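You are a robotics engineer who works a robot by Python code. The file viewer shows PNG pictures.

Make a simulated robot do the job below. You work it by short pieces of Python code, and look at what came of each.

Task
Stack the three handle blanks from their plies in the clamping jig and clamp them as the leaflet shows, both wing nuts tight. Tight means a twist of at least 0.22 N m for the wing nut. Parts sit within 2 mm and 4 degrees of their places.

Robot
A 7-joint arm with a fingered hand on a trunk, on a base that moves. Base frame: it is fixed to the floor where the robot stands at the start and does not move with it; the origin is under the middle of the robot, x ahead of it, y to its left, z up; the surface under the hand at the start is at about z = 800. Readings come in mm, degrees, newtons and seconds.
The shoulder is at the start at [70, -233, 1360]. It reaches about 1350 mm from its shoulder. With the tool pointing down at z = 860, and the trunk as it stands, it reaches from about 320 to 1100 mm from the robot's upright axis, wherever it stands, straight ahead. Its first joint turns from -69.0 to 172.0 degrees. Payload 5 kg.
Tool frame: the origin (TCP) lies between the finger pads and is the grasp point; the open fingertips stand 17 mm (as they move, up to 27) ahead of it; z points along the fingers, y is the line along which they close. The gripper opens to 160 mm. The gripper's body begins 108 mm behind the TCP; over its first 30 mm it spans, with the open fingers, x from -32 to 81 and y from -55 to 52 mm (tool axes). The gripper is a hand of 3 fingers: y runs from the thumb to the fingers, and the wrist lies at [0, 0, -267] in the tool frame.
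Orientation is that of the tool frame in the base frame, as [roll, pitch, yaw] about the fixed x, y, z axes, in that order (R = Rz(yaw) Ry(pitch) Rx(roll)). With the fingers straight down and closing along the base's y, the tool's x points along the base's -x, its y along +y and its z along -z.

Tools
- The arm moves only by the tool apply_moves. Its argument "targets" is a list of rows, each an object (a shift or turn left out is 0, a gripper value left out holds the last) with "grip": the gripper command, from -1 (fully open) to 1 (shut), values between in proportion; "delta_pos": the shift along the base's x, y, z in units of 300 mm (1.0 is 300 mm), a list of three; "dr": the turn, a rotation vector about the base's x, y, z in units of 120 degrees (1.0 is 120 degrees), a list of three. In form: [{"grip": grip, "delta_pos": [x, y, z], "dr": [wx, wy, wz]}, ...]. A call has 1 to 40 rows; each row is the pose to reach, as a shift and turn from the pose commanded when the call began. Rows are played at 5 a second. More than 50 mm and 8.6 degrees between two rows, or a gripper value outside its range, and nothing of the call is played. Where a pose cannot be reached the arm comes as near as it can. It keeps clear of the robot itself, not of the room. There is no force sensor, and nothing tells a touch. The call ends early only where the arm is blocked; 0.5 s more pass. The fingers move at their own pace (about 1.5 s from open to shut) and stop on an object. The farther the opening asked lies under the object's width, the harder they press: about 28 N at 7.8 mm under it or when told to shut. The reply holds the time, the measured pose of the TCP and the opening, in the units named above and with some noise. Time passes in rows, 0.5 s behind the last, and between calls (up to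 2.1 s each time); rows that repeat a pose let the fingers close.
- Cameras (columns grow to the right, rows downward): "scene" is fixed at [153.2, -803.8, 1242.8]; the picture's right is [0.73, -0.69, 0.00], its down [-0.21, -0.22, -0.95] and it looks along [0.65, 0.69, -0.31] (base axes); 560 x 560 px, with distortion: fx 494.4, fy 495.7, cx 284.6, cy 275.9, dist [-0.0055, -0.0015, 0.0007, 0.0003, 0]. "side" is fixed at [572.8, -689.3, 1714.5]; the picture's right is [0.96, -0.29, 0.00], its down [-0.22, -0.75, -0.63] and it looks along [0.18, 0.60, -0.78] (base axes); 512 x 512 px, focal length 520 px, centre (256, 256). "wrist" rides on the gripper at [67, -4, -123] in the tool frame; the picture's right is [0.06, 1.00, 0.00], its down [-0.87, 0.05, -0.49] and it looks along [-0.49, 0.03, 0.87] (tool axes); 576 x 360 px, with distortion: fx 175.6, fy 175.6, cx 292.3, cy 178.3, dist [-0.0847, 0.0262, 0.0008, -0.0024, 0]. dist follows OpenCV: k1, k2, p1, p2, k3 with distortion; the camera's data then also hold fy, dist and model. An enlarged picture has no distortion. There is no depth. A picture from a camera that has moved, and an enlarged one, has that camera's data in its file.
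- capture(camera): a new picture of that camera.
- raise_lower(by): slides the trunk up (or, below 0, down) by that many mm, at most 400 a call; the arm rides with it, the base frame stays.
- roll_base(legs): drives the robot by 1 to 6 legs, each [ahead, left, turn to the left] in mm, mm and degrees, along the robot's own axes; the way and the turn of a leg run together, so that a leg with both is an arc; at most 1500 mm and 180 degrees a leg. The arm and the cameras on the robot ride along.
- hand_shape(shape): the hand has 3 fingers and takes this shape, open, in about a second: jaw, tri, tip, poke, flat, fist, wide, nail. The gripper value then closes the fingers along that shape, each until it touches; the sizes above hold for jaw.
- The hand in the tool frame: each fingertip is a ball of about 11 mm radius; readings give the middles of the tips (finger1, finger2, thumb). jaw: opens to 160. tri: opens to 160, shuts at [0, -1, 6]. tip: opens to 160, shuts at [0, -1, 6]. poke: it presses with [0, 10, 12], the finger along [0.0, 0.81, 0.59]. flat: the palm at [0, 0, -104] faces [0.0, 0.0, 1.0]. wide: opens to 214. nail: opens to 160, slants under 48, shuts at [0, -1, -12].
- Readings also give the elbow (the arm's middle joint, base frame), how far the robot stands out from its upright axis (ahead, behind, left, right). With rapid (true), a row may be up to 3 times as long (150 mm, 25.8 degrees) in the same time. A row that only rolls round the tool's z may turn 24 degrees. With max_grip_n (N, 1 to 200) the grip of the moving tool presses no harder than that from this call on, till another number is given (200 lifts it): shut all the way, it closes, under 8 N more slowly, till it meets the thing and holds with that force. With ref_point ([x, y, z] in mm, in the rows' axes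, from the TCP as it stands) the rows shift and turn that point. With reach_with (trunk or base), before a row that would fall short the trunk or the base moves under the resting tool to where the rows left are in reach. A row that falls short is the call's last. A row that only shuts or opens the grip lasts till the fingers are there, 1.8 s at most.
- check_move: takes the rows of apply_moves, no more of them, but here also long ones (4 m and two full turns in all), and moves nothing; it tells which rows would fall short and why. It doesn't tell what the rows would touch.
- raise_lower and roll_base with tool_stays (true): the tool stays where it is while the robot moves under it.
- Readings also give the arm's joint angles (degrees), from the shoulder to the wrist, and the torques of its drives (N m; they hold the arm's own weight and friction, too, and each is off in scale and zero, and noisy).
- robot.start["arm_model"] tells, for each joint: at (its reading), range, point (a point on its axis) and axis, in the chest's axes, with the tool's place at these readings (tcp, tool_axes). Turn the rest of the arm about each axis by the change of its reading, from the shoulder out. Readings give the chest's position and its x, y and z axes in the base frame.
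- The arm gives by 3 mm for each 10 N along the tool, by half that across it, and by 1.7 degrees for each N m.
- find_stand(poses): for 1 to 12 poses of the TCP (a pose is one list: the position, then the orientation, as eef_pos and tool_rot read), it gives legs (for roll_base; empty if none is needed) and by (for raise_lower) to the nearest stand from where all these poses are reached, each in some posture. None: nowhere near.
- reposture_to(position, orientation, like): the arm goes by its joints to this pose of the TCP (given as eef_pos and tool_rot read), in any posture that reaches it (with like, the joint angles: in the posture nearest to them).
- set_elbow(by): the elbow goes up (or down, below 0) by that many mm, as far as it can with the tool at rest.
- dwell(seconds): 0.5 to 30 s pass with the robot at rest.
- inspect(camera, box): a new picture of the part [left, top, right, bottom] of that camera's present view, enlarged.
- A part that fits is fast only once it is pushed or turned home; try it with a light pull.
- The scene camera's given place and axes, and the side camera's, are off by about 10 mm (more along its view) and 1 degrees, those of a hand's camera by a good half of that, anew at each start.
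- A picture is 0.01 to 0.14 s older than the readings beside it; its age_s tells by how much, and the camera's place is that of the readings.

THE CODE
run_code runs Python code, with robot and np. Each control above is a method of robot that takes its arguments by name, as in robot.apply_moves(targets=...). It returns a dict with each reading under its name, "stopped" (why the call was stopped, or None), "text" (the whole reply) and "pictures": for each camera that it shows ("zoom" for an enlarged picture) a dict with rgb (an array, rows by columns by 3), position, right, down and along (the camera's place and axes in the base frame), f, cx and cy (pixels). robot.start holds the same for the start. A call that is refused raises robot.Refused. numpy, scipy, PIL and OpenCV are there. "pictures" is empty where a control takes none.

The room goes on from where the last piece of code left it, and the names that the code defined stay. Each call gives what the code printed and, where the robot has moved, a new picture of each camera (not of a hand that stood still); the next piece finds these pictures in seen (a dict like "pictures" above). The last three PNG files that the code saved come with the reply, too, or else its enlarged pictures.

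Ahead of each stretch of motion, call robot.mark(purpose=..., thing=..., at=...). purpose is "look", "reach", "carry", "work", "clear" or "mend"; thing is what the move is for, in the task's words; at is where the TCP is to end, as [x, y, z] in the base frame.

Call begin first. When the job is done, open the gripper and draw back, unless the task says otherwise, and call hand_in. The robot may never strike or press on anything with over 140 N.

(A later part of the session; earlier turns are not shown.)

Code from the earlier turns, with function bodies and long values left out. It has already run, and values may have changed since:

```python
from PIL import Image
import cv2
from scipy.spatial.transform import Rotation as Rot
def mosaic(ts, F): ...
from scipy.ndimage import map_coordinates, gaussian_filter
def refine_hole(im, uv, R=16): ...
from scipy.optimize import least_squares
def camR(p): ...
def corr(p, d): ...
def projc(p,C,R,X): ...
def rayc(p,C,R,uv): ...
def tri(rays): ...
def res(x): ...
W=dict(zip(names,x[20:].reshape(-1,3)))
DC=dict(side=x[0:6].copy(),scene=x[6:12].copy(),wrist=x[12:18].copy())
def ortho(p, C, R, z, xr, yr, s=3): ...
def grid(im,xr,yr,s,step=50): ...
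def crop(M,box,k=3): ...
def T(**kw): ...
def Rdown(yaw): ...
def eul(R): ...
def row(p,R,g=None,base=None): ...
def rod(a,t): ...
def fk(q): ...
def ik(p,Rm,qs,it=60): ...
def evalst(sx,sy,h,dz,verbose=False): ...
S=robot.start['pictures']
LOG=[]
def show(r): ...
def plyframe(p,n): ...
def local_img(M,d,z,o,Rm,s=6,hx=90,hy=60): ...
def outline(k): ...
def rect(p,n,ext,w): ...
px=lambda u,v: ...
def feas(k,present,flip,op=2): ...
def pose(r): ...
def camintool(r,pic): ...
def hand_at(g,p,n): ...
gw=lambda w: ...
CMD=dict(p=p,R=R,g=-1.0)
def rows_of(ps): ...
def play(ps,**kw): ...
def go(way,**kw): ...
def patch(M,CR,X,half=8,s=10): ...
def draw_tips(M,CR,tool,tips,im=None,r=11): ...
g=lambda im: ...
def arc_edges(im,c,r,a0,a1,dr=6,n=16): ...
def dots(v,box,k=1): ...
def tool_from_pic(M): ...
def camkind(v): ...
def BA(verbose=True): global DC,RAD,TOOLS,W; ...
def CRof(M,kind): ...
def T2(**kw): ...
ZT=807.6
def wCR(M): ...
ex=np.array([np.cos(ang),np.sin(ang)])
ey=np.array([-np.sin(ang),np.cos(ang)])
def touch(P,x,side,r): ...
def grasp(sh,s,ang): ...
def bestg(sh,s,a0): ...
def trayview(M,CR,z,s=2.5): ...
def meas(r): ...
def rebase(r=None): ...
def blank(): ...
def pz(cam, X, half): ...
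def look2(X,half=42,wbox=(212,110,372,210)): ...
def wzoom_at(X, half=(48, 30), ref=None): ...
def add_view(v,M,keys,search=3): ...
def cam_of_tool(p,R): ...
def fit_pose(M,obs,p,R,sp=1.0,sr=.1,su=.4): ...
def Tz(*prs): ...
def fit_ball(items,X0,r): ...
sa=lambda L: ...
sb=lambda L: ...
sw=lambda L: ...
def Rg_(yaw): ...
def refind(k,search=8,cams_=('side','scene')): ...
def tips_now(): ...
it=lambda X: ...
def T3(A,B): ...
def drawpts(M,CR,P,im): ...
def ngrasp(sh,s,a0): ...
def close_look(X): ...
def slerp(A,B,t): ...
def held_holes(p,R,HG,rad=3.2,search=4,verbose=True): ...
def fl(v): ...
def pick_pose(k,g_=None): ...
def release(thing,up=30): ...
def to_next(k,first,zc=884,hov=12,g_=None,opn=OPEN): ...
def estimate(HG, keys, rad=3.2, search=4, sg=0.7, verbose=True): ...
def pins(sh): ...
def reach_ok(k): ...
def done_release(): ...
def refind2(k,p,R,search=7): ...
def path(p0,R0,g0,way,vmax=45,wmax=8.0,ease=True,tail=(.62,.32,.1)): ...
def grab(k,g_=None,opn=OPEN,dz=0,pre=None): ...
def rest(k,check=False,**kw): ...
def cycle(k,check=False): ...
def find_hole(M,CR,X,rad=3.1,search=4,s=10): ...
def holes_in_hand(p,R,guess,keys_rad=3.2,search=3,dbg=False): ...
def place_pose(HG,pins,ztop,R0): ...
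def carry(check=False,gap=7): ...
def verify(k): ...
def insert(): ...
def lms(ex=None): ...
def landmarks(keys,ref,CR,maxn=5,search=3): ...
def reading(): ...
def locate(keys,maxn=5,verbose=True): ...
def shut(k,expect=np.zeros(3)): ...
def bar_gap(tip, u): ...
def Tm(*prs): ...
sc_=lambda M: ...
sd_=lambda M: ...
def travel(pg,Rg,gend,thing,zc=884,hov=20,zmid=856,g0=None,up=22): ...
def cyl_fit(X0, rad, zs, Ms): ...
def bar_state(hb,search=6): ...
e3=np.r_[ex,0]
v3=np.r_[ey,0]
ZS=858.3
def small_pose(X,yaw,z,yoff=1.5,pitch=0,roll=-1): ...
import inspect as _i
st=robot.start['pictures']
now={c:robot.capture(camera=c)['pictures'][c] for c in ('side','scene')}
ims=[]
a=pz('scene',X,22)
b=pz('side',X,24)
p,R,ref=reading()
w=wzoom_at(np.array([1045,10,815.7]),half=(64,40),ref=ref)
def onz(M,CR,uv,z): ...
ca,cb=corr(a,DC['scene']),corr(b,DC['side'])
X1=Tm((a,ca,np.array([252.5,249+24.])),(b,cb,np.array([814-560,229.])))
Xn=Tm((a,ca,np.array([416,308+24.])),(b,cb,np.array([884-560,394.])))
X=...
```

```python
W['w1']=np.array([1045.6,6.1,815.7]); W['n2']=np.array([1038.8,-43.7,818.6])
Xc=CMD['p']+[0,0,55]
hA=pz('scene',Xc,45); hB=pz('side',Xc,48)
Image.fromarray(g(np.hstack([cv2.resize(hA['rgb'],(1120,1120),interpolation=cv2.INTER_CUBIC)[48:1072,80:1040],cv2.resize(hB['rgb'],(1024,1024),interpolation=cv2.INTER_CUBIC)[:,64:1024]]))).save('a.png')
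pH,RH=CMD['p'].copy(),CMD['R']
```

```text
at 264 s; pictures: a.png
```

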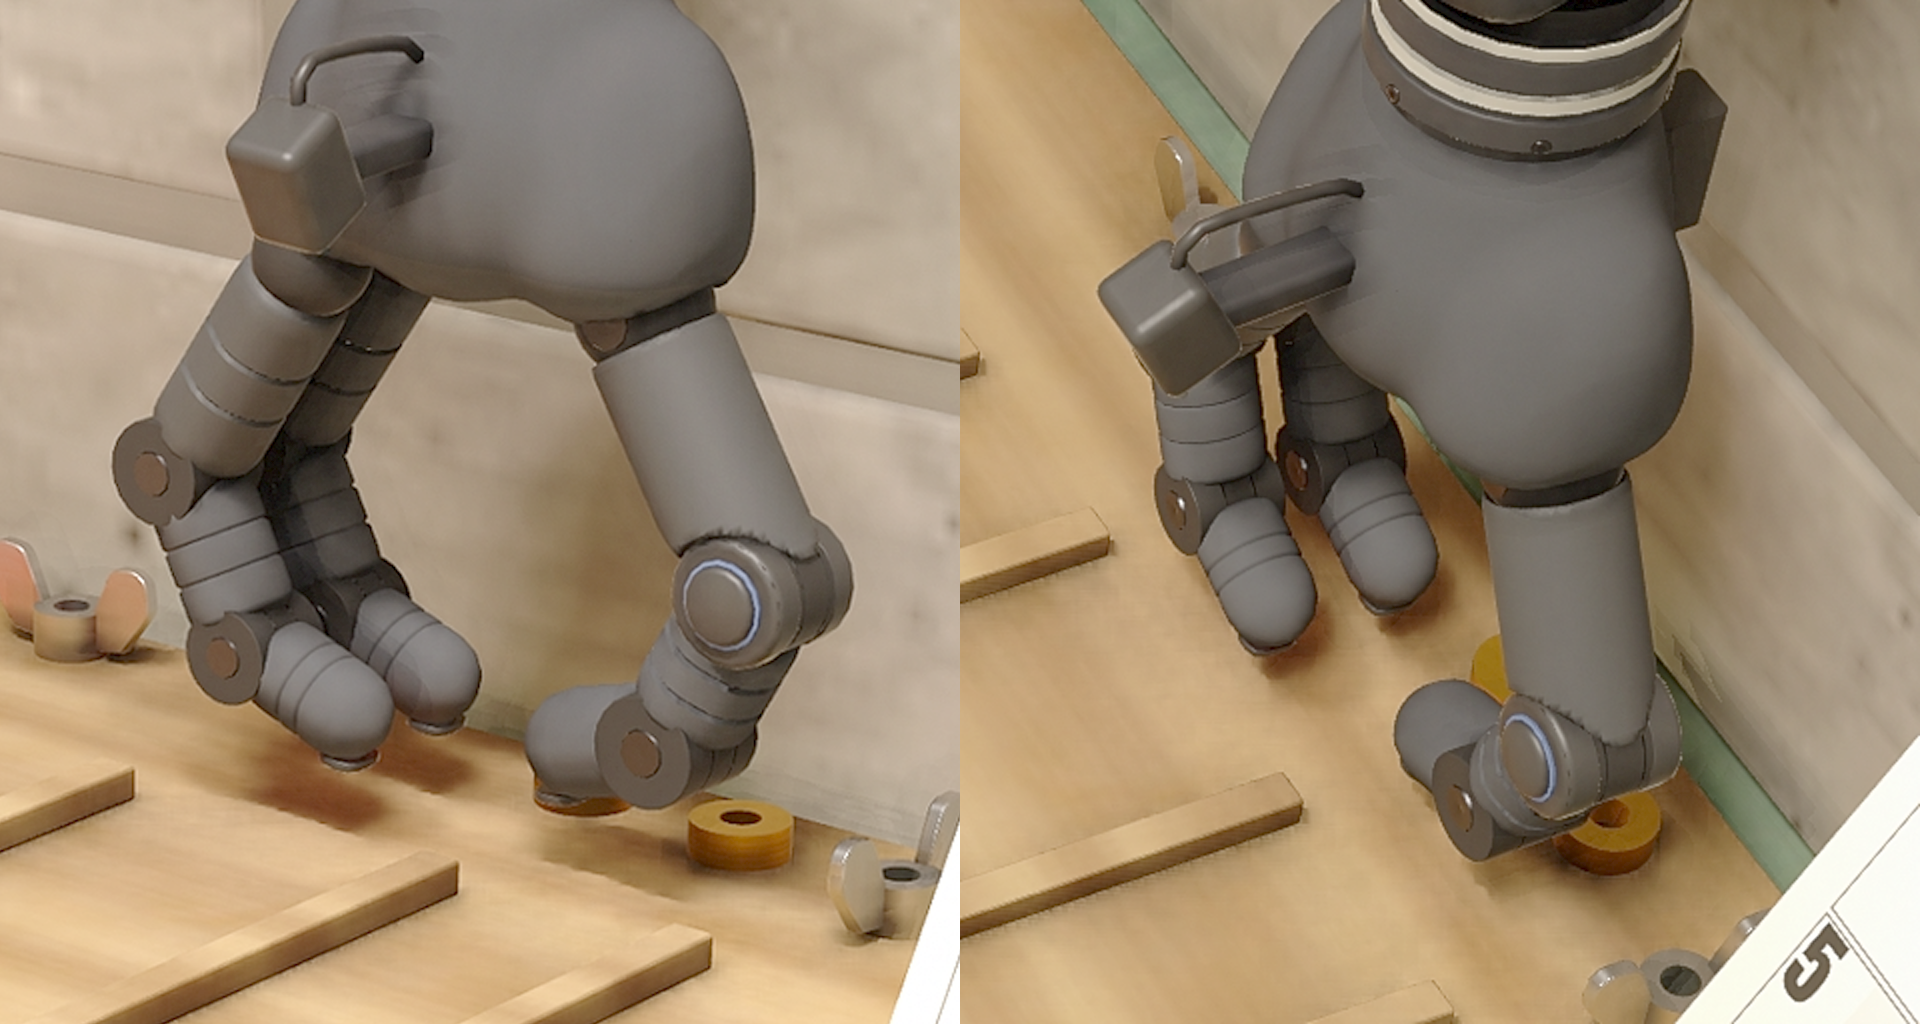

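```python
cA,cB=corr(hA,DC['scene']),corr(hB,DC['side'])
def T2(pa,pb):
    ua=(np.array(pa)+[80,48]+.5)/2-.5; ub=(np.array(pb)+[64-960,0]+.5)/2-.5
    X=Tm((hA,cA,ua),(hB,cB,ub)); return RH.inv().apply(X-pH).round(1),np.round(projc(hA,*cA,X)[0]-ua,1)
print('thumb dip cap',T2((640,753),(1459,806)))
print('thumb pip cap',T2((716,606),(1524,758)))
print('f1 dip cap',T2((222,658),(1174,511)))
print('thumb ball',T2((577,735),(1446,730)))
print('f1 ball',T2((345,712),(1268,602)))
print('f2 ball',T2((436,676),(1392,562)))
print('f1 nail',T2((350,768),(1268,652)))
print('cam corner',T2((288,150),(1150,330)))
def onx(M,C,uv,x):
    d=np.ravel(rayc(M,*C,np.array(uv,float))); o=RH.inv().apply(C[0]-pH); dd=RH.inv().apply(d); return (o+dd*(x-o[0])/dd[0]).round(1)
fa=lambda p:(np.array(p)+[80,48]+.5)/2-.5; fb=lambda p:(np.array(p)+[64-960,0]+.5)/2-.5
print('f1 pip',onx(hA,cA,fa((150,472)),28), 'th mcp',onx(hA,cA,fa((605,335)),13))
for q in [(640,697),(648,807),(596,740),(690,770)]: print(' th dip rim',onx(hA,cA,fa(q),11.5))
for q in [(720,540),(740,668),(672,590),(785,620)]: print(' th pip rim',onx(hA,cA,fa(q),14))
for q in [(222,612),(235,703),(188,650),(264,665)]: print(' f dip rim',onx(hA,cA,fa(q),26))
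for q in [(145,418),(160,525),(112,460),(196,485)]: print(' f pip rim',onx(hA,cA,fa(q),27))
for q in [(1727,108),(1690,68),(1698,225)]: print(' block',[onx(hB,cB,fb(q),x).tolist() for x in(-35,-45,-55)])
for q in [(322,764),(378,757),(350,771)]: print(' f nail',onx(hA,cA,fa(q),15))
blank()
```

```text
thumb dip cap (array([ 12.5, -48.7, -20.3]), array([-0.5, -0.2]))
thumb pip cap (array([ 15.4, -67.8, -57. ]), array([0.1, 0.1]))
f1 dip cap (array([ 26.5,  49.9, -20.7]), array([-0.1, -0.1]))
thumb ball (array([  1.2, -25.1, -15.2]), array([0.4, 0.2]))
f1 ball (array([ 15.9,  24.8, -11.9]), array([-0., -0.]))
f2 ball (array([-14.8,  24.3, -12.1]), array([-0., -0.]))
f1 nail (array([16.6, 21.6, -0. ]), array([1.6, 0.7]))
cam corner (array([  82.7,  -10.7, -152.5]), array([2.1, 1. ]))
f1 pip [ 28.   69.3 -58. ] th mcp [  13.   -36.1 -106.3]
 th dip rim [ 11.5 -47.6 -31.8]
 th dip rim [ 11.5 -50.8  -8.7]
 th dip rim [ 11.5 -37.1 -19.9]
 th dip rim [ 11.5 -60.8 -19.3]
 th pip rim [ 14.  -67.  -70.3]
 th pip rim [ 14.  -73.3 -44.9]
 th pip rim [ 14.  -56.  -57.3]
 th pip rim [ 14.  -83.4 -57.4]
 f dip rim [ 26.   50.5 -30.7]
 f dip rim [ 26.   46.4 -11.3]
 f dip rim [ 26.   59.6 -20. ]
 f dip rim [ 26.   38.8 -21.6]
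 f pip rim [ 27.   71.8 -69.2]
 f pip rim [ 27.   67.1 -46.5]
 f pip rim [ 27.   80.7 -58. ]
 f pip rim [ 27.   57.5 -57.5]
 block [[-35.0, -21.8, -175.0], [-45.0, -10.5, -162.0], [-55.0, 0.8, -149.1]]
 block [[-35.0, -8.7, -174.4], [-45.0, 2.9, -161.5], [-55.0, 14.4, -148.5]]
 block [[-35.0, -22.0, -144.7], [-45.0, -10.7, -131.2], [-55.0, 0.6, -117.7]]
 f nail [15.  31.2  1.7]
 f nail [15.  16.3 -3.7]
 f nail [15.  23.7  1.3]
at 264 s; pictures: z.png
```

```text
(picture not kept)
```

```python
def sph(c,r,n=160):
    i=np.arange(n)+.5; ph=np.arccos(1-2*i/n); th=np.pi*(1+5**.5)*i
    return np.array(c)+r*np.c_[np.cos(th)*np.sin(ph),np.sin(th)*np.sin(ph),np.cos(ph)]
def cap(a,b,r,m=6): return np.vstack([sph(np.array(a)*(1-t)+np.array(b)*t,r) for t in np.linspace(0,1,m)])
def cylx(c,r,h):
    t=np.linspace(0,2*np.pi,36,endpoint=False)
    return np.vstack([np.array(c)+np.c_[np.full(36,x),r*np.cos(t),r*np.sin(t)] for x in np.linspace(-h,h,7)])
def hand_pts(w):
    d=(w-27.4)/2; o={}
    tb,td,tp,tm=np.array([[0,-26-d,-13.2],[0,-48.7-d,-20.3],[0,-67.8-.6*d,-57],[0,-36,-106]])
    o['thumb']=np.vstack([cap(tb,td,11.8),cylx(td,11.7,12),cap(td,tp,11.8),cylx(tp,13.5,15),cap(tp,tm,13)])
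    for s in(1,-1):
        fb_,fd,fp,fm=np.array([[15*s,24.6+d,-11.7],[15*s,49.9+d,-20.7],[15*s,69.3+.6*d,-58],[15*s,40,-110]])
        o['f%+d'%s]=np.vstack([cap(fb_,fd,10.4),cylx(fd,10.3,11),cap(fd,fp,10.6),cylx(fp,11.5,12.5),cap(fp,fm,12)])
    o['body']=np.vstack([np.array([[x,y,z] for x in(-33,33) for y in(-42,42) for z in(-112,-165)]),np.array([[-48,y,z] for y in(-12,12) for z in(-128,-165)]),np.array([[83,y,z] for y in(-18,10) for z in(-112,-150)]),sph([0,0,-267],62),sph([0,0,-215],50)])
    return o
def sd_cyl(P,c,r,z0,z1):
    d=np.c_[np.linalg.norm(P[:,:2]-c[:2],axis=1)-r,np.maximum(z0-P[:,2],P[:,2]-z1)]
    return np.minimum(d.max(1),0)+np.linalg.norm(np.maximum(d,0),axis=1)
def sd_nut(P,c,ang,z0):
    a=np.radians(ang); Q=np.c_[(P[:,:2]-c[:2])@[np.cos(a),np.sin(a)],(P[:,:2]-c[:2])@[-np.sin(a),np.cos(a)],P[:,2]-z0]
    d=np.abs(np.c_[np.abs(Q[:,0])-15.7,Q[:,1],Q[:,2]-12.5])-[7.7,2,11]
    return np.minimum(np.minimum(d.max(1),0)+np.linalg.norm(np.maximum(d,0),axis=1),sd_cyl(P,c,9,z0,z0+11))
def lean_pose(X,th,tilt,w,yoff=1.5,roll=-.6,sink=.6):
    R=Rot.from_rotvec(-np.radians(tilt)*v3)*Rdown(186.8+th)*Rot.from_euler('x',roll,degrees=True)
    nails=R.apply([[15,w/2+7,-1.4],[-15,w/2+7,-1.4],[0,-w/2-7,-1.6]])
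    o=R.apply([0,yoff,-7]); z=ZT-sink-nails[:,2].min()
    return np.r_[X[:2]-o[:2],z],R,(nails[:,2]-nails[:,2].min()).round(1)
def clear(p,R,w,objs):
    H=hand_pts(w); P=p+R.apply(np.vstack(list(H.values())))
    o=dict(wall=1089.5-(P@e3).max())
    for k in objs:
        o[k]=sd_cyl(P,W[k],11.25,ZT,ZT+8.1).min() if k[0]=='w' else sd_nut(P,W[k],{'n1':100,'n2':6.4}[k],ZT).min()
    return {k:round(float(v),1) for k,v in o.items()}
print(Rot.from_rotvec(-np.radians(5)*v3).apply([0,0,1])@e3)
for k,others,ths in(('w2',['w2','w1','n2','n1'],(20,23,26,29)),('w1',['w1','n2'],(26,29,32,35))):
    for th in ths:
        for tilt in(4,6,8):
            p,R,dz=lean_pose(W[k],th,tilt,24); print(k,th,tilt,clear(p,R,24,others),dz)
```

```text
-0.08715574274765817
w2 20 4 {'wall': 0.4, 'w2': 3.6, 'w1': -0.3, 'n2': 26.2, 'n1': 54.0} [0.  2.  1.7]
w2 20 6 {'wall': 8.3, 'w2': 3.9, 'w1': 0.4, 'n2': 26.9, 'n1': 54.5} [0.  2.9 2.6]
w2 20 8 {'wall': 10.2, 'w2': 4.0, 'w1': 1.3, 'n2': 27.6, 'n1': 55.0} [0.  3.9 3.6]
w2 23 4 {'wall': 0.6, 'w2': 3.7, 'w1': 0.4, 'n2': 27.7, 'n1': 54.6} [0.  1.9 1.8]
w2 23 6 {'wall': 4.8, 'w2': 3.9, 'w1': 1.3, 'n2': 28.2, 'n1': 55.1} [0.  2.9 2.8]
w2 23 8 {'wall': 6.6, 'w2': 4.1, 'w1': 2.0, 'n2': 28.9, 'n1': 55.6} [0.  3.8 3.8]
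w2 26 4 {'wall': -0.5, 'w2': 3.7, 'w1': 2.1, 'n2': 29.7, 'n1': 55.6} [0.  1.9 1.9]
w2 26 6 {'wall': 1.3, 'w2': 3.9, 'w1': 2.8, 'n2': 30.2, 'n1': 56.2} [0.  2.8 3. ]
w2 26 8 {'wall': 3.1, 'w2': 4.1, 'w1': 3.4, 'n2': 30.7, 'n1': 56.7} [0.  3.8 4. ]
w2 29 4 {'wall': -3.9, 'w2': 3.7, 'w1': 4.1, 'n2': 32.2, 'n1': 57.1} [0.  1.8 2. ]
w2 29 6 {'wall': -2.2, 'w2': 3.9, 'w1': 4.5, 'n2': 32.5, 'n1': 57.7} [0.  2.7 3.1]
w2 29 8 {'wall': -0.3, 'w2': 4.2, 'w1': 5.2, 'n2': 33.0, 'n1': 58.3} [0.  3.7 4.2]
w1 26 4 {'wall': 4.5, 'w1': 3.7, 'n2': -1.0} [0.  1.9 1.9]
w1 26 6 {'wall': 6.2, 'w1': 3.9, 'n2': -1.0} [0.  2.8 3. ]
w1 26 8 {'wall': 8.0, 'w1': 4.1, 'n2': -1.0} [0.  3.8 4. ]
w1 29 4 {'wall': 1.0, 'w1': 3.7, 'n2': 1.1} [0.  1.8 2. ]
w1 29 6 {'wall': 2.8, 'w1': 3.9, 'n2': 0.6} [0.  2.7 3.1]
w1 29 8 {'wall': 4.6, 'w1': 4.2, 'n2': 0.1} [0.  3.7 4.2]
w1 32 4 {'wall': -2.3, 'w1': 3.8, 'n2': 3.5} [0.  1.8 2.1]
w1 32 6 {'wall': -0.5, 'w1': 3.9, 'n2': 3.1} [0.  2.7 3.2]
w1 32 8 {'wall': 1.4, 'w1': 4.2, 'n2': 2.6} [0.  3.5 4.4]
w1 35 4 {'wall': -5.4, 'w1': 3.8, 'n2': 5.8} [0.  1.7 2.2]
w1 35 6 {'wall': -3.6, 'w1': 3.9, 'n2': 5.4} [0.  2.6 3.4]
w1 35 8 {'wall': -1.7, 'w1': 4.3, 'n2': 5.0} [0.  3.4 4.5]
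at 264 s; pictures: none, as the robot has not moved
```

```python
pg,Rg,dz=lean_pose(W['w2'],24,6,24); print(pg,eul(Rg),clear(pg,Rg,24,['w2','w1','n2']))
ps=go([(CMD['p']*.4+pg*.6+[0,0,22*.6-1],slerp(CMD['R'],Rg,.7),gw(24)),(pg+[0,0,11.5],Rg,gw(24))],vmax=20,wmax=7)
print(len(ps),[min(clear(p_,R_,26,['w2','w1','n2']).values()) for p_,R_,_ in ps])
print(robot.check_move(targets=rows_of(ps))['text'])
robot.mark(purpose='reach',thing='washer',at=fl(pg))
r=play(ps,max_grip_n=5)
print(r['joint torques'] if 'joint torques' in r else r['text'])
p,R=locate(['w2','w1','n2'])
print('off',(p-pg).round(1),np.degrees((R*Rg.inv()).as_rotvec()).round(2),clear(p-[0,0,11.5],R,24,['w2','w1','n2']))
close_look(np.array([1045,35,818]))
```

```text
[1046.69595782   49.89482327  807.64937226] [-178.15211058    5.47960946 -149.08283824] {'wall': 3.6, 'w2': 3.9, 'w1': 1.6, 'n2': 28.8}
6 [18.1, 15.2, 14.1, 11.7, 5.6, 3.4]
every row is in reach
fingertips at the last pose, as now bent (base frame): [[1018.0, 64.0, 828.0], [1044.0, 79.0, 831.0], [1057.0, 27.0, 833.0]]
t 265.3 pos [1047.4, 47.5, 820.2] rot [-178.4, 5.5, -149.3] err [ 0.7 -2.4  1.1] [ 0.22  0.11 -0.19] w 24.1 stopped None
[60.02, 2.21, 14.74, -5.44, 0.08, -0.49, 0.03]
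seen ['w1', 'n2', 'w2'] pose [1047.79   48.33  818.8 ] [-178.4, 5.5, -149.2] vs reading [ 0.9 -0.5 -0.4] res 0.7
off [ 1.1 -1.6 11.2] [ 0.24  0.08 -0.1 ] {'wall': 2.8, 'w2': 3.4, 'w1': 1.8, 'n2': 27.5}
at 265 s; pictures: scene, wrist, side, a.png
```

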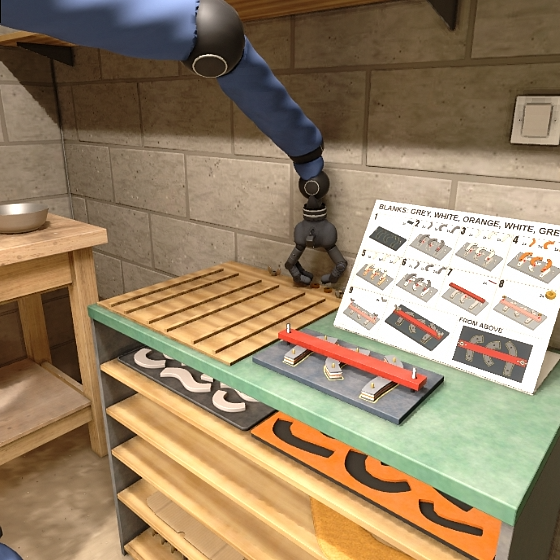

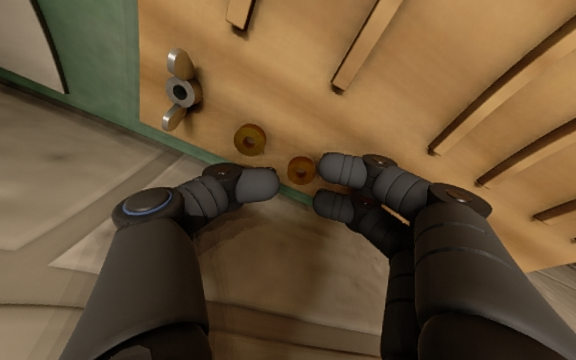

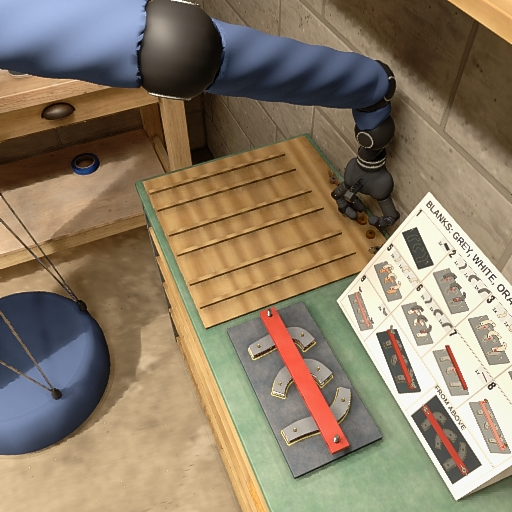

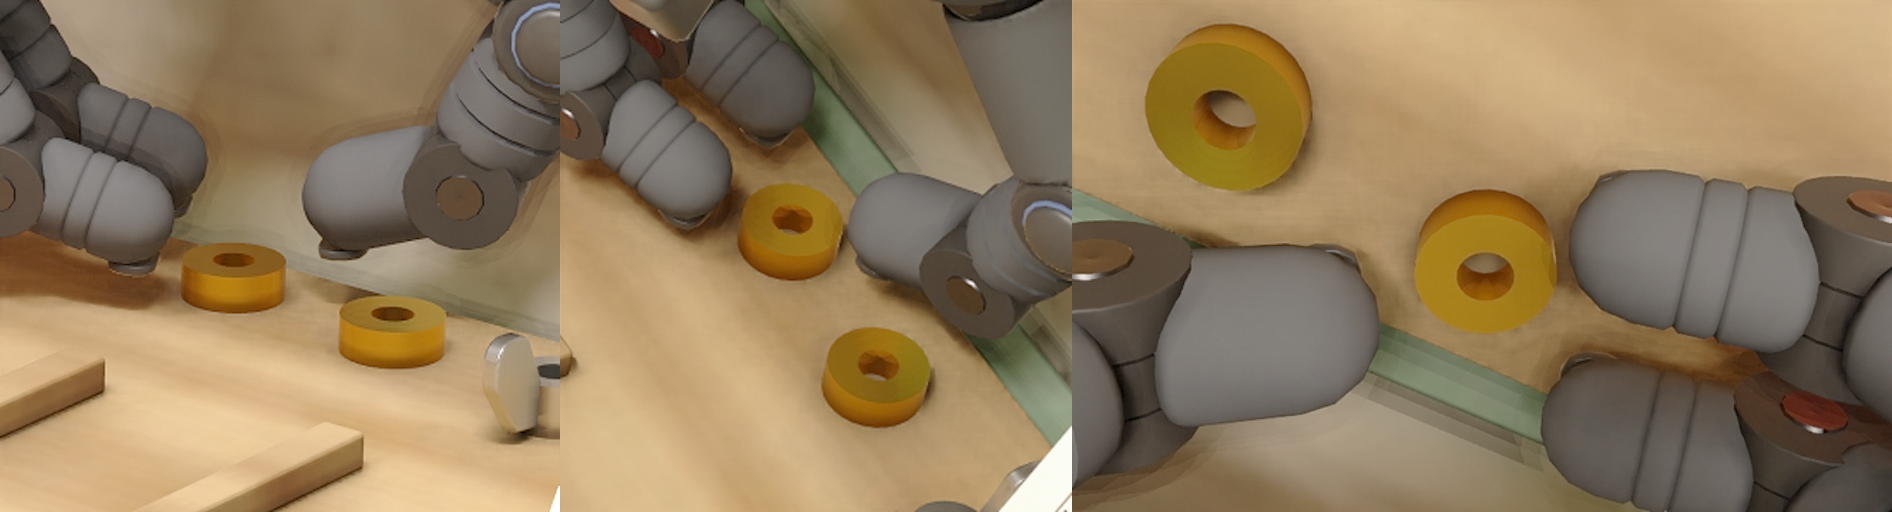

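```python
CMD.update(p=p,R=R)
tgt=pg+[0.2,-0.2,-0.8]
ps=[(p*.35+tgt*.65+[0,0,1],Rg,gw(24)),(tgt,Rg,gw(24)),(tgt,Rg,gw(24)),(tgt,Rg,1.0)]
r=play(ps,max_grip_n=5)
print(r['fingertips'],r['joint torques'])
p,R=locate(['w1','n2'])
close_look(np.array([1045,45,815]))
```

```text
t 267.3 pos [1045.9, 51.7, 806.7] rot [-178.5, 5.5, -149.3] err [-1.   2.  -0.1] [ 0.31  0.16 -0.18] w 10.3 stopped None
[[14.8, 14.9, -12.0], [-14.9, 13.4, -12.4], [0.2, -16.5, -14.3]] [56.32, 4.55, 13.21, -5.56, -0.18, -0.57, 0.07]
seen ['w1'] pose [1045.91   50.89  807.63] [-178.5, 5.5, -149.3] vs reading [ 0.6 -0.8  0.3] res 0.02
at 267 s; pictures: scene, wrist, side, a.png
```

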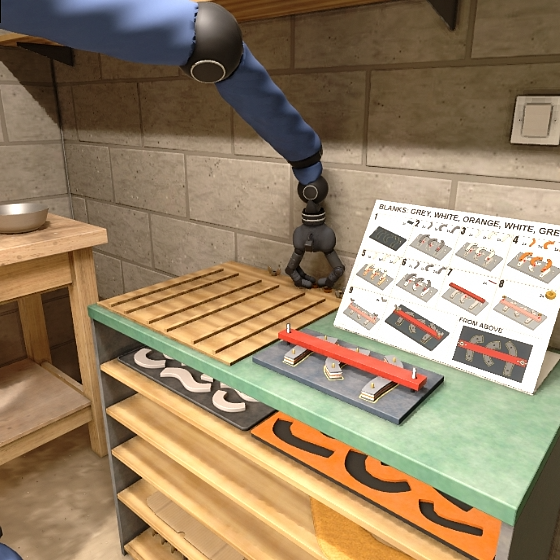

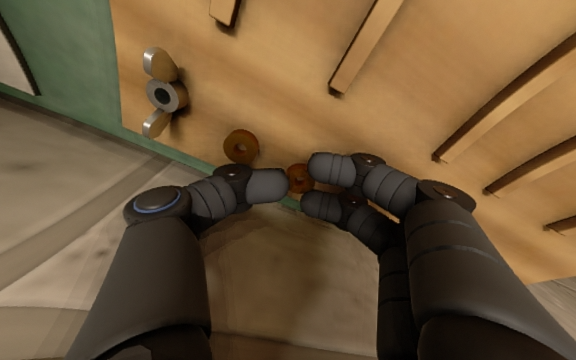

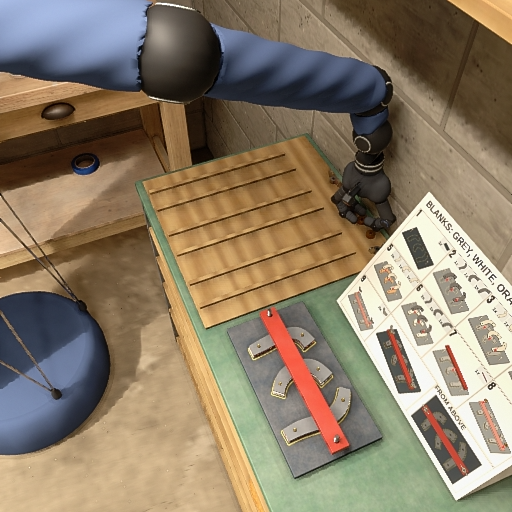

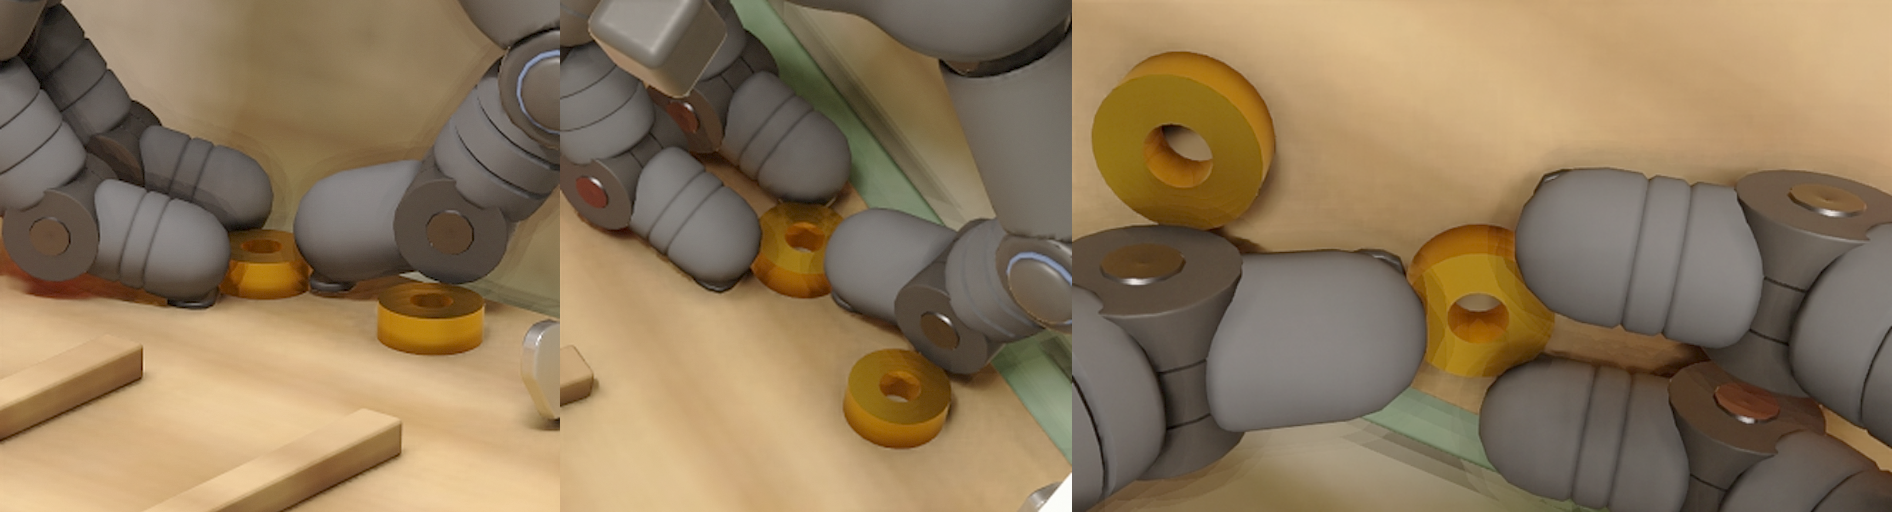

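```python
pG,RG=p.copy(),R
hw=held_holes(p,R,np.array([R.inv().apply(W['w2']-p)]),rad=4.47); HGw=R.inv().apply(hw[0]-p); nW=R.inv().apply([0,0,1.]); print(hw,HGw)
robot.mark(purpose='carry',thing='washer',at=[783.7,-422.6,840])
p0=CMD['p'].copy()
r=play([(p0+[0,0,z]-e3*u,CMD['R'],1.0) for z,u in((5,0),(13,.5),(21,2))])
print(r['fingertips'])
p,R=locate(['w1','n2'])
close_look(p+R.apply(HGw[0]))
```

```text
{'wrist': [-1.4, 1.6], 'side': [-0.8, 1.3]} dz [-1.2]
(array([[1044.83647907,   53.18730415,  814.51066786]]), [2]) [[-0.91794179  2.34493452 -6.89187402]]
t 268.4 pos [1041.9, 51.9, 828.9] rot [-178.5, 5.6, -149.3] err [-3.   2.4  1.1] [ 0.36  0.07 -0.18] w 8.7 stopped None
[[14.8, 14.9, -12.0], [-15.1, 12.6, -11.5], [-0.2, -17.5, -12.9]]
seen ['n2'] pose [1043.23   51.72  829.5 ] [-178.5, 5.6, -149.2] vs reading [ 1.2 -0.9  0.9] res 0.02
at 268 s; pictures: scene, wrist, side, a.png
```

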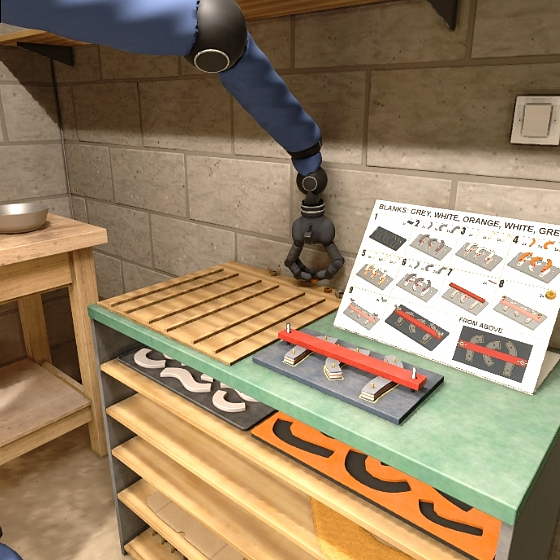

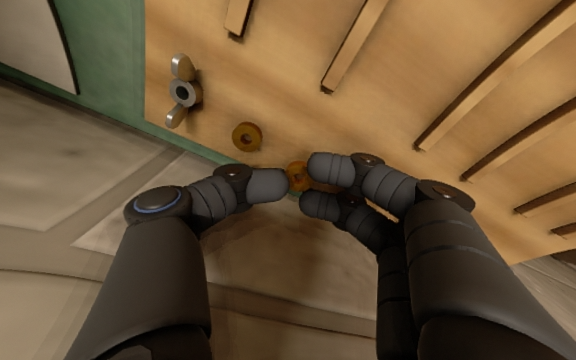

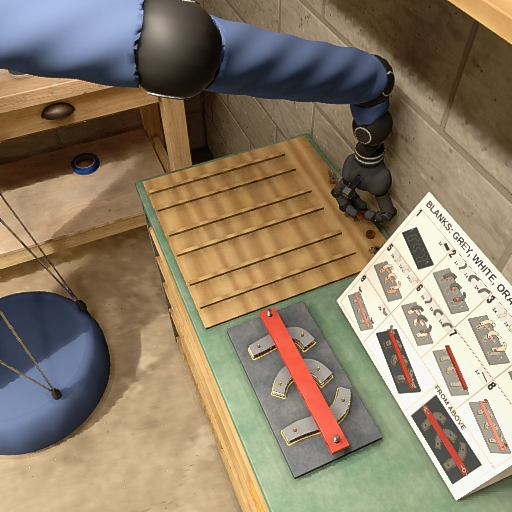

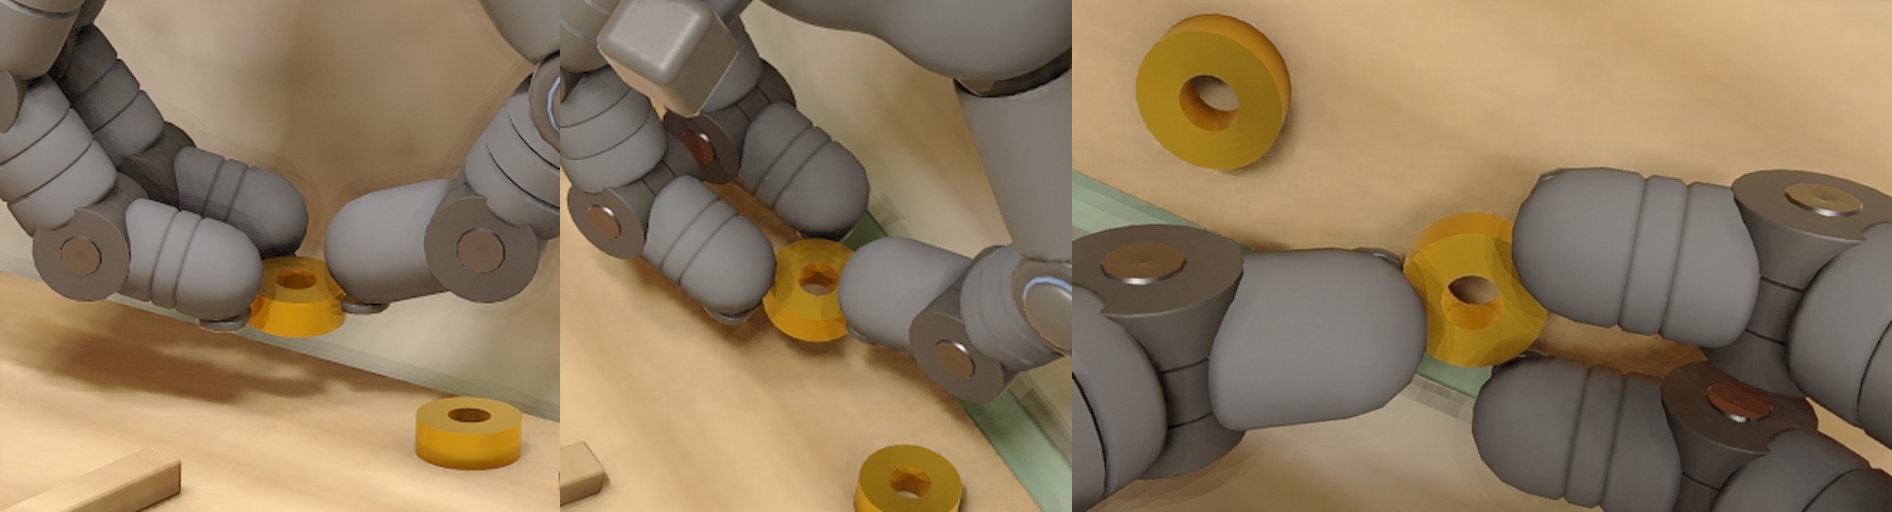

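```python
from scipy.ndimage import map_coordinates
def views(X,p,R,cams=('scene','side','wrist')):
    V=[]
    for c in cams:
        if c=='wrist':
            M=wzoom_at(X); 
            if M is not None: V.append((M,cam_of_tool(p,R),c))
        else:
            M=pz(c,X,22 if c=='scene' else 24); V.append((M,corr(M,DC[c]),c))
    return V
def basis(n):
    n=n/np.linalg.norm(n); a=np.cross([0,1,0],n); a/=np.linalg.norm(a); return a,np.cross(n,a),n
TT=np.linspace(0,2*np.pi,72,endpoint=False)
def ring_model(X,n,ro,ri,h,C):
    # X = centre of the top face; visible circle points and their tangents
    a,b,n=basis(n); rad=np.outer(np.cos(TT),a)+np.outer(np.sin(TT),b); tan=np.cross(n,rad); P=[];T=[]
    P+= [X+ro*rad,X+ri*rad]; T+=[tan,tan]
    B=X-h*n+ro*rad; vis=np.einsum('ij,ij->i',C-B,rad)>0.15*np.linalg.norm(C-B,axis=1)*.3
    Bi=X-h*n+ri*rad; d=C-Bi; Q=Bi+d*(h/(d@n))[:,None]; visi=np.linalg.norm(Q-X,axis=1)<ri-.4
    return np.vstack(P+[B,Bi]),np.vstack(T+[tan,tan]),np.r_[np.ones(144,bool),vis,visi]
def fit_ring(V,X,n,ro=11.25,ri=4.5,h=8.1,mask=True,rng=(2.2,1.4,.8,.5),name='a.png',free_wrist=True):
    x=np.r_[X,n[:2]/n[2],0,0]; G_=[]
    for M,CR,c in V:
        im=gaussian_filter(np.log(M['rgb'].astype(float)+20),(1.3,1.3,0)); f=M['rgb'].astype(float)
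        sat=gaussian_filter((f[...,0]-f[...,2])/(f[...,0]+1),1.0); G_.append((im,sat))
    def model(x,CR,c):
        Xc=x[:3]+(CR[1][:,0]*x[5]+CR[1][:,1]*x[6] if c=='wrist' else 0)
        return ring_model(Xc,np.r_[x[3:5],1],ro,ri,h,CR[0])
    for rg in rng:
        obs=[]
        for (M,CR,c),(im,sat) in zip(V,G_):
            P,T,vis=model(x,CR,c); uv=projc(M,*CR,P); t=projc(M,*CR,P+.1*T)-uv; t/=np.linalg.norm(t,axis=1)[:,None]; nn=np.c_[t[:,1],-t[:,0]]
            k=M['f']/np.linalg.norm(x[:3]-CR[0]); s=np.arange(-rg*k-1,rg*k+1.01,.5)
            Q=uv[:,None]+nn[:,None]*s[None,:,None]
            pr=np.stack([map_coordinates(im[...,j],[Q[...,1],Q[...,0]],order=1,mode='nearest') for j in range(3)],-1)
            gr=np.linalg.norm(np.gradient(pr,axis=1),axis=2); gw_=np.minimum(gr,.06)*(1+gr)*np.exp(-.5*(s/(rg*k))**2); j=gw_.argmax(1); ii=np.arange(len(P))
            q=Q[ii,j]; ok=vis&(gr[ii,j]>.006)&(j>0)&(j<len(s)-1)
            if mask:
                for sg in(-4,4): ok&=map_coordinates(sat,[q[:,1]+sg*nn[:,1],q[:,0]+sg*nn[:,0]],order=1,mode='nearest')>.22
                ok&=np.maximum(*[map_coordinates(sat,[q[:,1]+sg*nn[:,1],q[:,0]+sg*nn[:,0]],order=1,mode='nearest') for sg in(-4,4)])>.75
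            obs.append((ok,q,nn,k))
        def f(x):
            o=[x[5:7]/(.5 if free_wrist else .01)*.3]
            for (M,CR,c),(ok,q,nn,k) in zip(V,obs):
                P,_,_=model(x,CR,c); o.append((((projc(M,*CR,P)-q)*nn).sum(1)/k)[ok])
            return np.concatenate(o)
        s_=least_squares(f,x,loss='cauchy',f_scale=.2*rg+.05); x=s_.x
    ims=[]
    for (M,CR,c),(ok,q,nn,k) in zip(V,obs):
        P,_,vis=model(x,CR,c); uv=projc(M,*CR,P); c0=projc(M,*CR,x[:3])[0]; hw=int(22*k); z=600/(2*hw)
        im=cv2.warpAffine(g(M['rgb']),np.array([[z,0,300-z*c0[0]],[0,z,300-z*c0[1]]]),(600,600),flags=cv2.INTER_CUBIC)
        for u_,o_,v_ in zip((uv-c0)*z+300,ok,vis):
            if v_: cv2.circle(im,(int(round(u_[0])),int(round(u_[1]))),1,(0,60,255) if o_ else (255,255,255),-1)
        ims.append(im)
    if name: Image.fromarray(np.hstack(ims)).save(name)
    n=np.r_[x[3:5],1]; n/=np.linalg.norm(n)
    print('ring',x[:3].round(2),'tilt',np.degrees(n[:2]).round(1),'wrist shift',x[5:].round(2),'n',[int(o[0].sum()) for o in obs],'med',np.median(np.abs(s_.fun)).round(2))
    return x[:3],n
X0=held_holes(p,R,HGw,rad=4.47)[0][0]; print(X0)
V=views(X0,p,R); X,n=fit_ring(V,X0,np.array([0,0,1.]))
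HGw=R.inv().apply(X-p)[None]; nW=R.inv().apply(n); print(HGw,nW)
```

```text
{'wrist': [-1.9, -2.5], 'side': [-1.8, -3.8]} dz [-3.]
[1041.99507672   52.76120551  833.38018242]
ring [1041.28   51.65  834.73] tilt [-4.  -4.8] wrist shift [0.53 0.32] n [142, 150, 158] med 0.06
[[ 1.19434054  0.80365363 -5.39339708]] [ 0.00517439 -0.06336066 -0.99797728]
at 268 s; pictures: a.png
```

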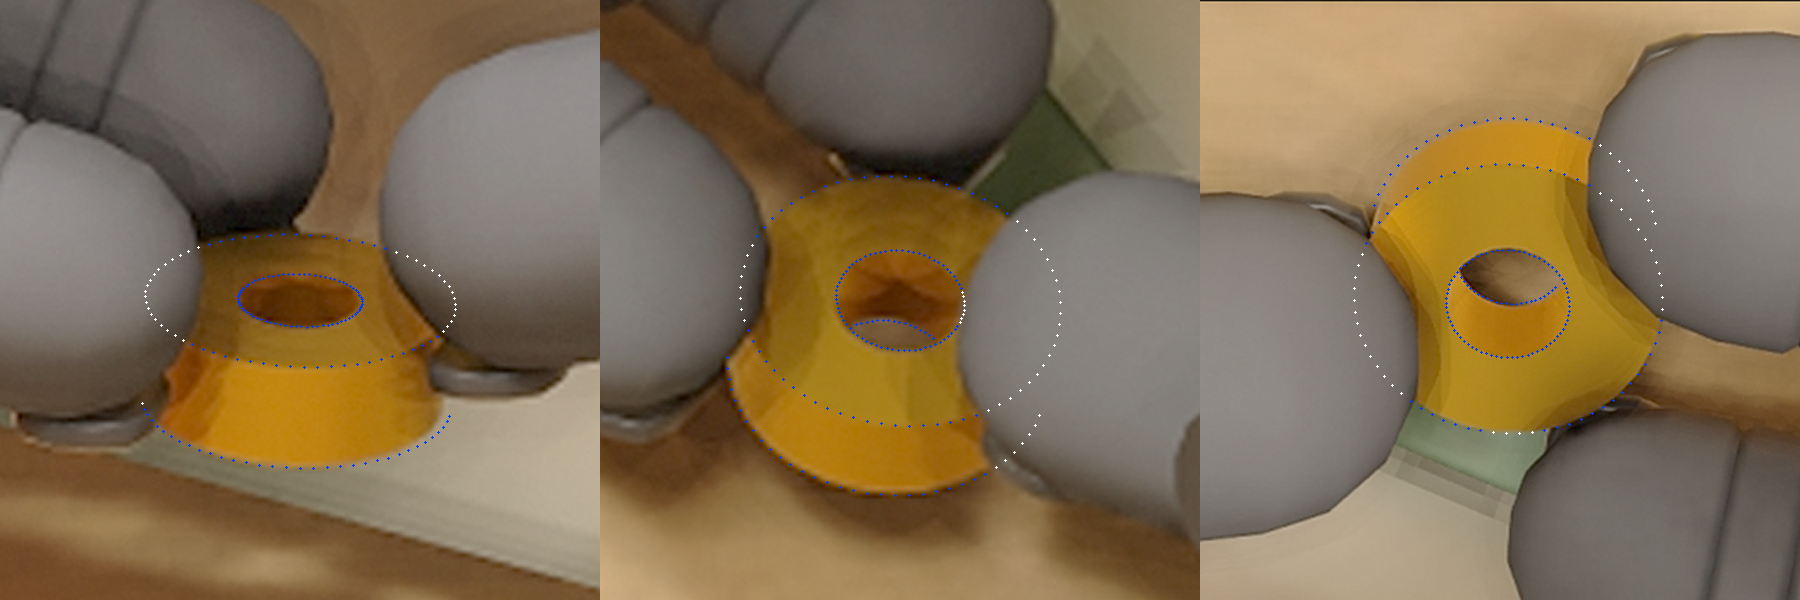

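```python
def level(R,nT):
    n=R.apply(nT); ax=np.cross(n,[0,0,1.]); s=np.linalg.norm(ax)
    return R if s<1e-9 else Rot.from_rotvec(ax/s*np.arcsin(s))*R
def over(stud,R,HG,ztop): return np.r_[W[stud][:2],ztop]-R.apply(HG[0])
CMD.update(p=p,R=R)
Rp=level(Rdown(190),nW); ph=over('sR',Rp,HGw,ZS+8.1+4); print(ph,eul(Rp))
R0=CMD['R']
ps=go([(np.array([1015,47,856.]),slerp(R0,Rp,.1),1),(np.array([880,-35,890.]),slerp(R0,Rp,.45),1),(np.array([800,-230,896.]),slerp(R0,Rp,.8),1),(ph+[2,22,20],Rp,1),(ph,Rp,1)],vmax=36)
print(len(ps),robot.check_move(targets=rows_of(ps))['text'])
robot.mark(purpose='carry',thing='washer',at=fl(over('sR',Rp,HGw,849)))
r=play(ps); print(r['fingertips'],r['joint angles'])
JK=[k for k in W if k[0]=='o']
p,R=locate(JK)
V=views(p+R.apply(HGw[0]),p,R); X,n=fit_ring(V,p+R.apply(HGw[0]),R.apply(nW))
print('vs stud',(X-W['sR']).round(2),'in hand',R.inv().apply(X-p).round(2))
```

```text
[ 785.04747364 -423.52401552  865.06225228] [-176.36721968   -0.29647191 -170.00940192]
20 every row is in reach
fingertips at the last pose, as now bent (base frame): [[766.0, -411.0, 875.0], [796.0, -409.0, 874.0], [787.0, -440.0, 878.0]]
t 272.8 pos [784.8, -422.2, 862.6] rot [-175.9, -0.8, -169.8] err [-0.2  1.3 -2.5] [-0.55  0.41  0.21] w 7.2 stopped None
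[[14.8, 14.9, -12.0], [-14.9, 12.4, -11.8], [0.0, -17.2, -12.6]] [88.6, 61.9, -121.8, 68.6, -59.2, 6.4, 0.3]
no landmarks
ring [ 782.82 -422.88  868.3 ] tilt [-0.9 -5. ] wrist shift [1.34 0.58] n [109, 123, 142] med 0.03
vs stud [-0.88 -0.28 10.04] in hand [ 1.85 -0.54 -5.26]
at 273 s; pictures: scene, wrist, side, a.png
```

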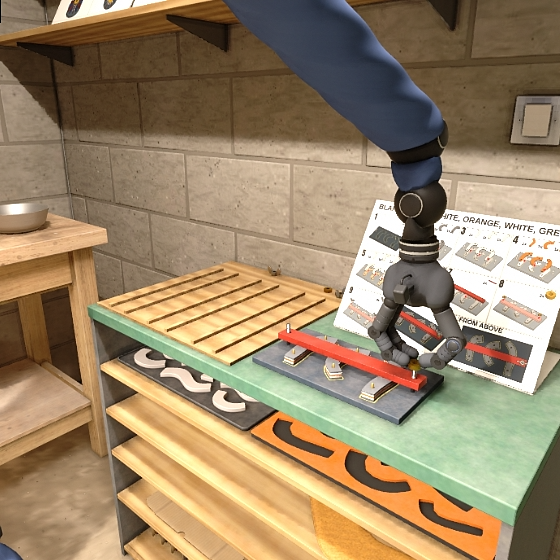

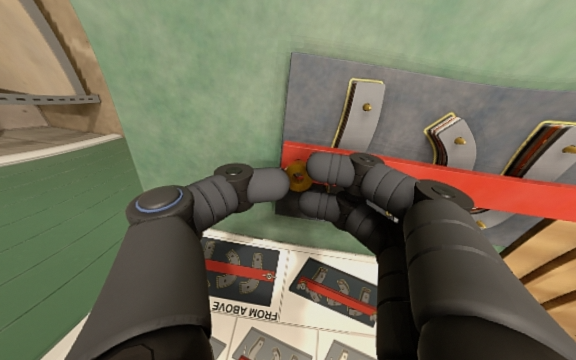

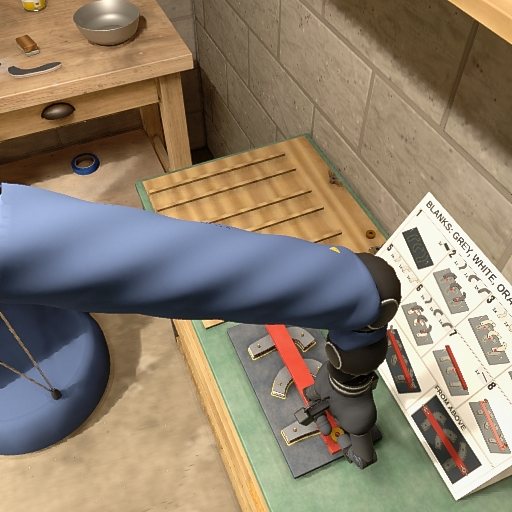

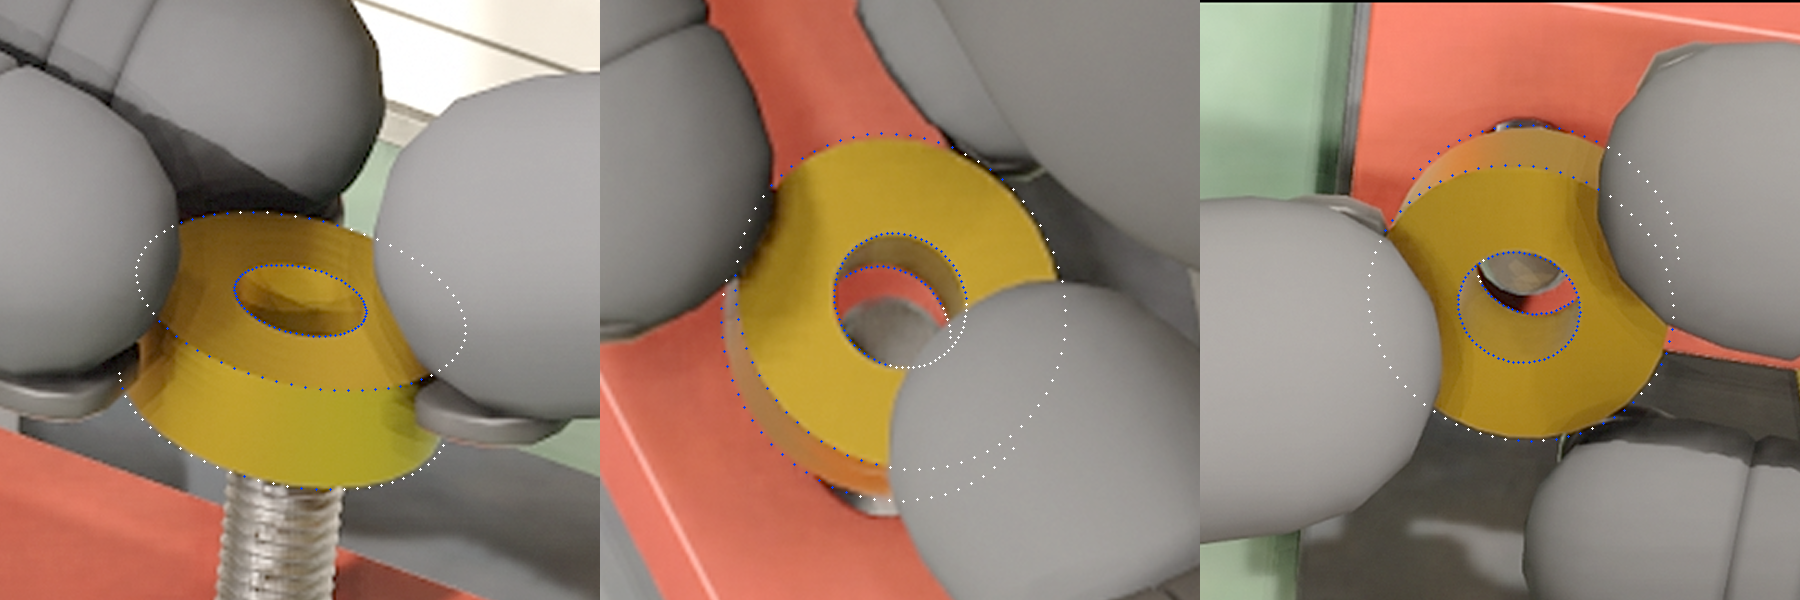

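```python
CMD.update(p=p,R=R); HGw=R.inv().apply(X-p)[None]; nW=R.inv().apply(n)
Rp=level(R,nW); Rm=slerp(R,Rp,.85)
ps=[(over('sR',slerp(R,Rp,.6),HGw,867.5),slerp(R,Rp,.6),1)]+[(over('sR',Rm,HGw,z),Rm,1) for z in(865,861)]
r=play(ps); print(r['fingertips'],r['joint torques'])
p,R,_=reading()
V=views(p+R.apply(HGw[0]),p,R); X,n=fit_ring(V,p+R.apply(HGw[0]),R.apply(nW))
print('vs stud',(X-W['sR']).round(2),'in hand',R.inv().apply(X-p).round(2))
```

```text
t 273.7 pos [784.9, -424.1, 857.1] rot [-172.2, -2.1, -169.8] err [-0.4 -1.6  1.5] [ 0.33 -0.14  0.03] w 7.2 stopped None
[[14.8, 14.9, -12.0], [-14.9, 12.4, -11.8], [0.0, -17.2, -12.6]] [39.9, 3.05, 16.09, -4.41, -0.98, -0.75, -0.11]
ring [ 783.34 -423.5   861.6 ] tilt [-0.8 -0.8] wrist shift [1.52 1.19] n [129, 104, 132] med 0.05
vs stud [-0.36 -0.9   3.35] in hand [ 2.13 -0.73 -4.58]
at 274 s; pictures: scene, wrist, side, a.png
```

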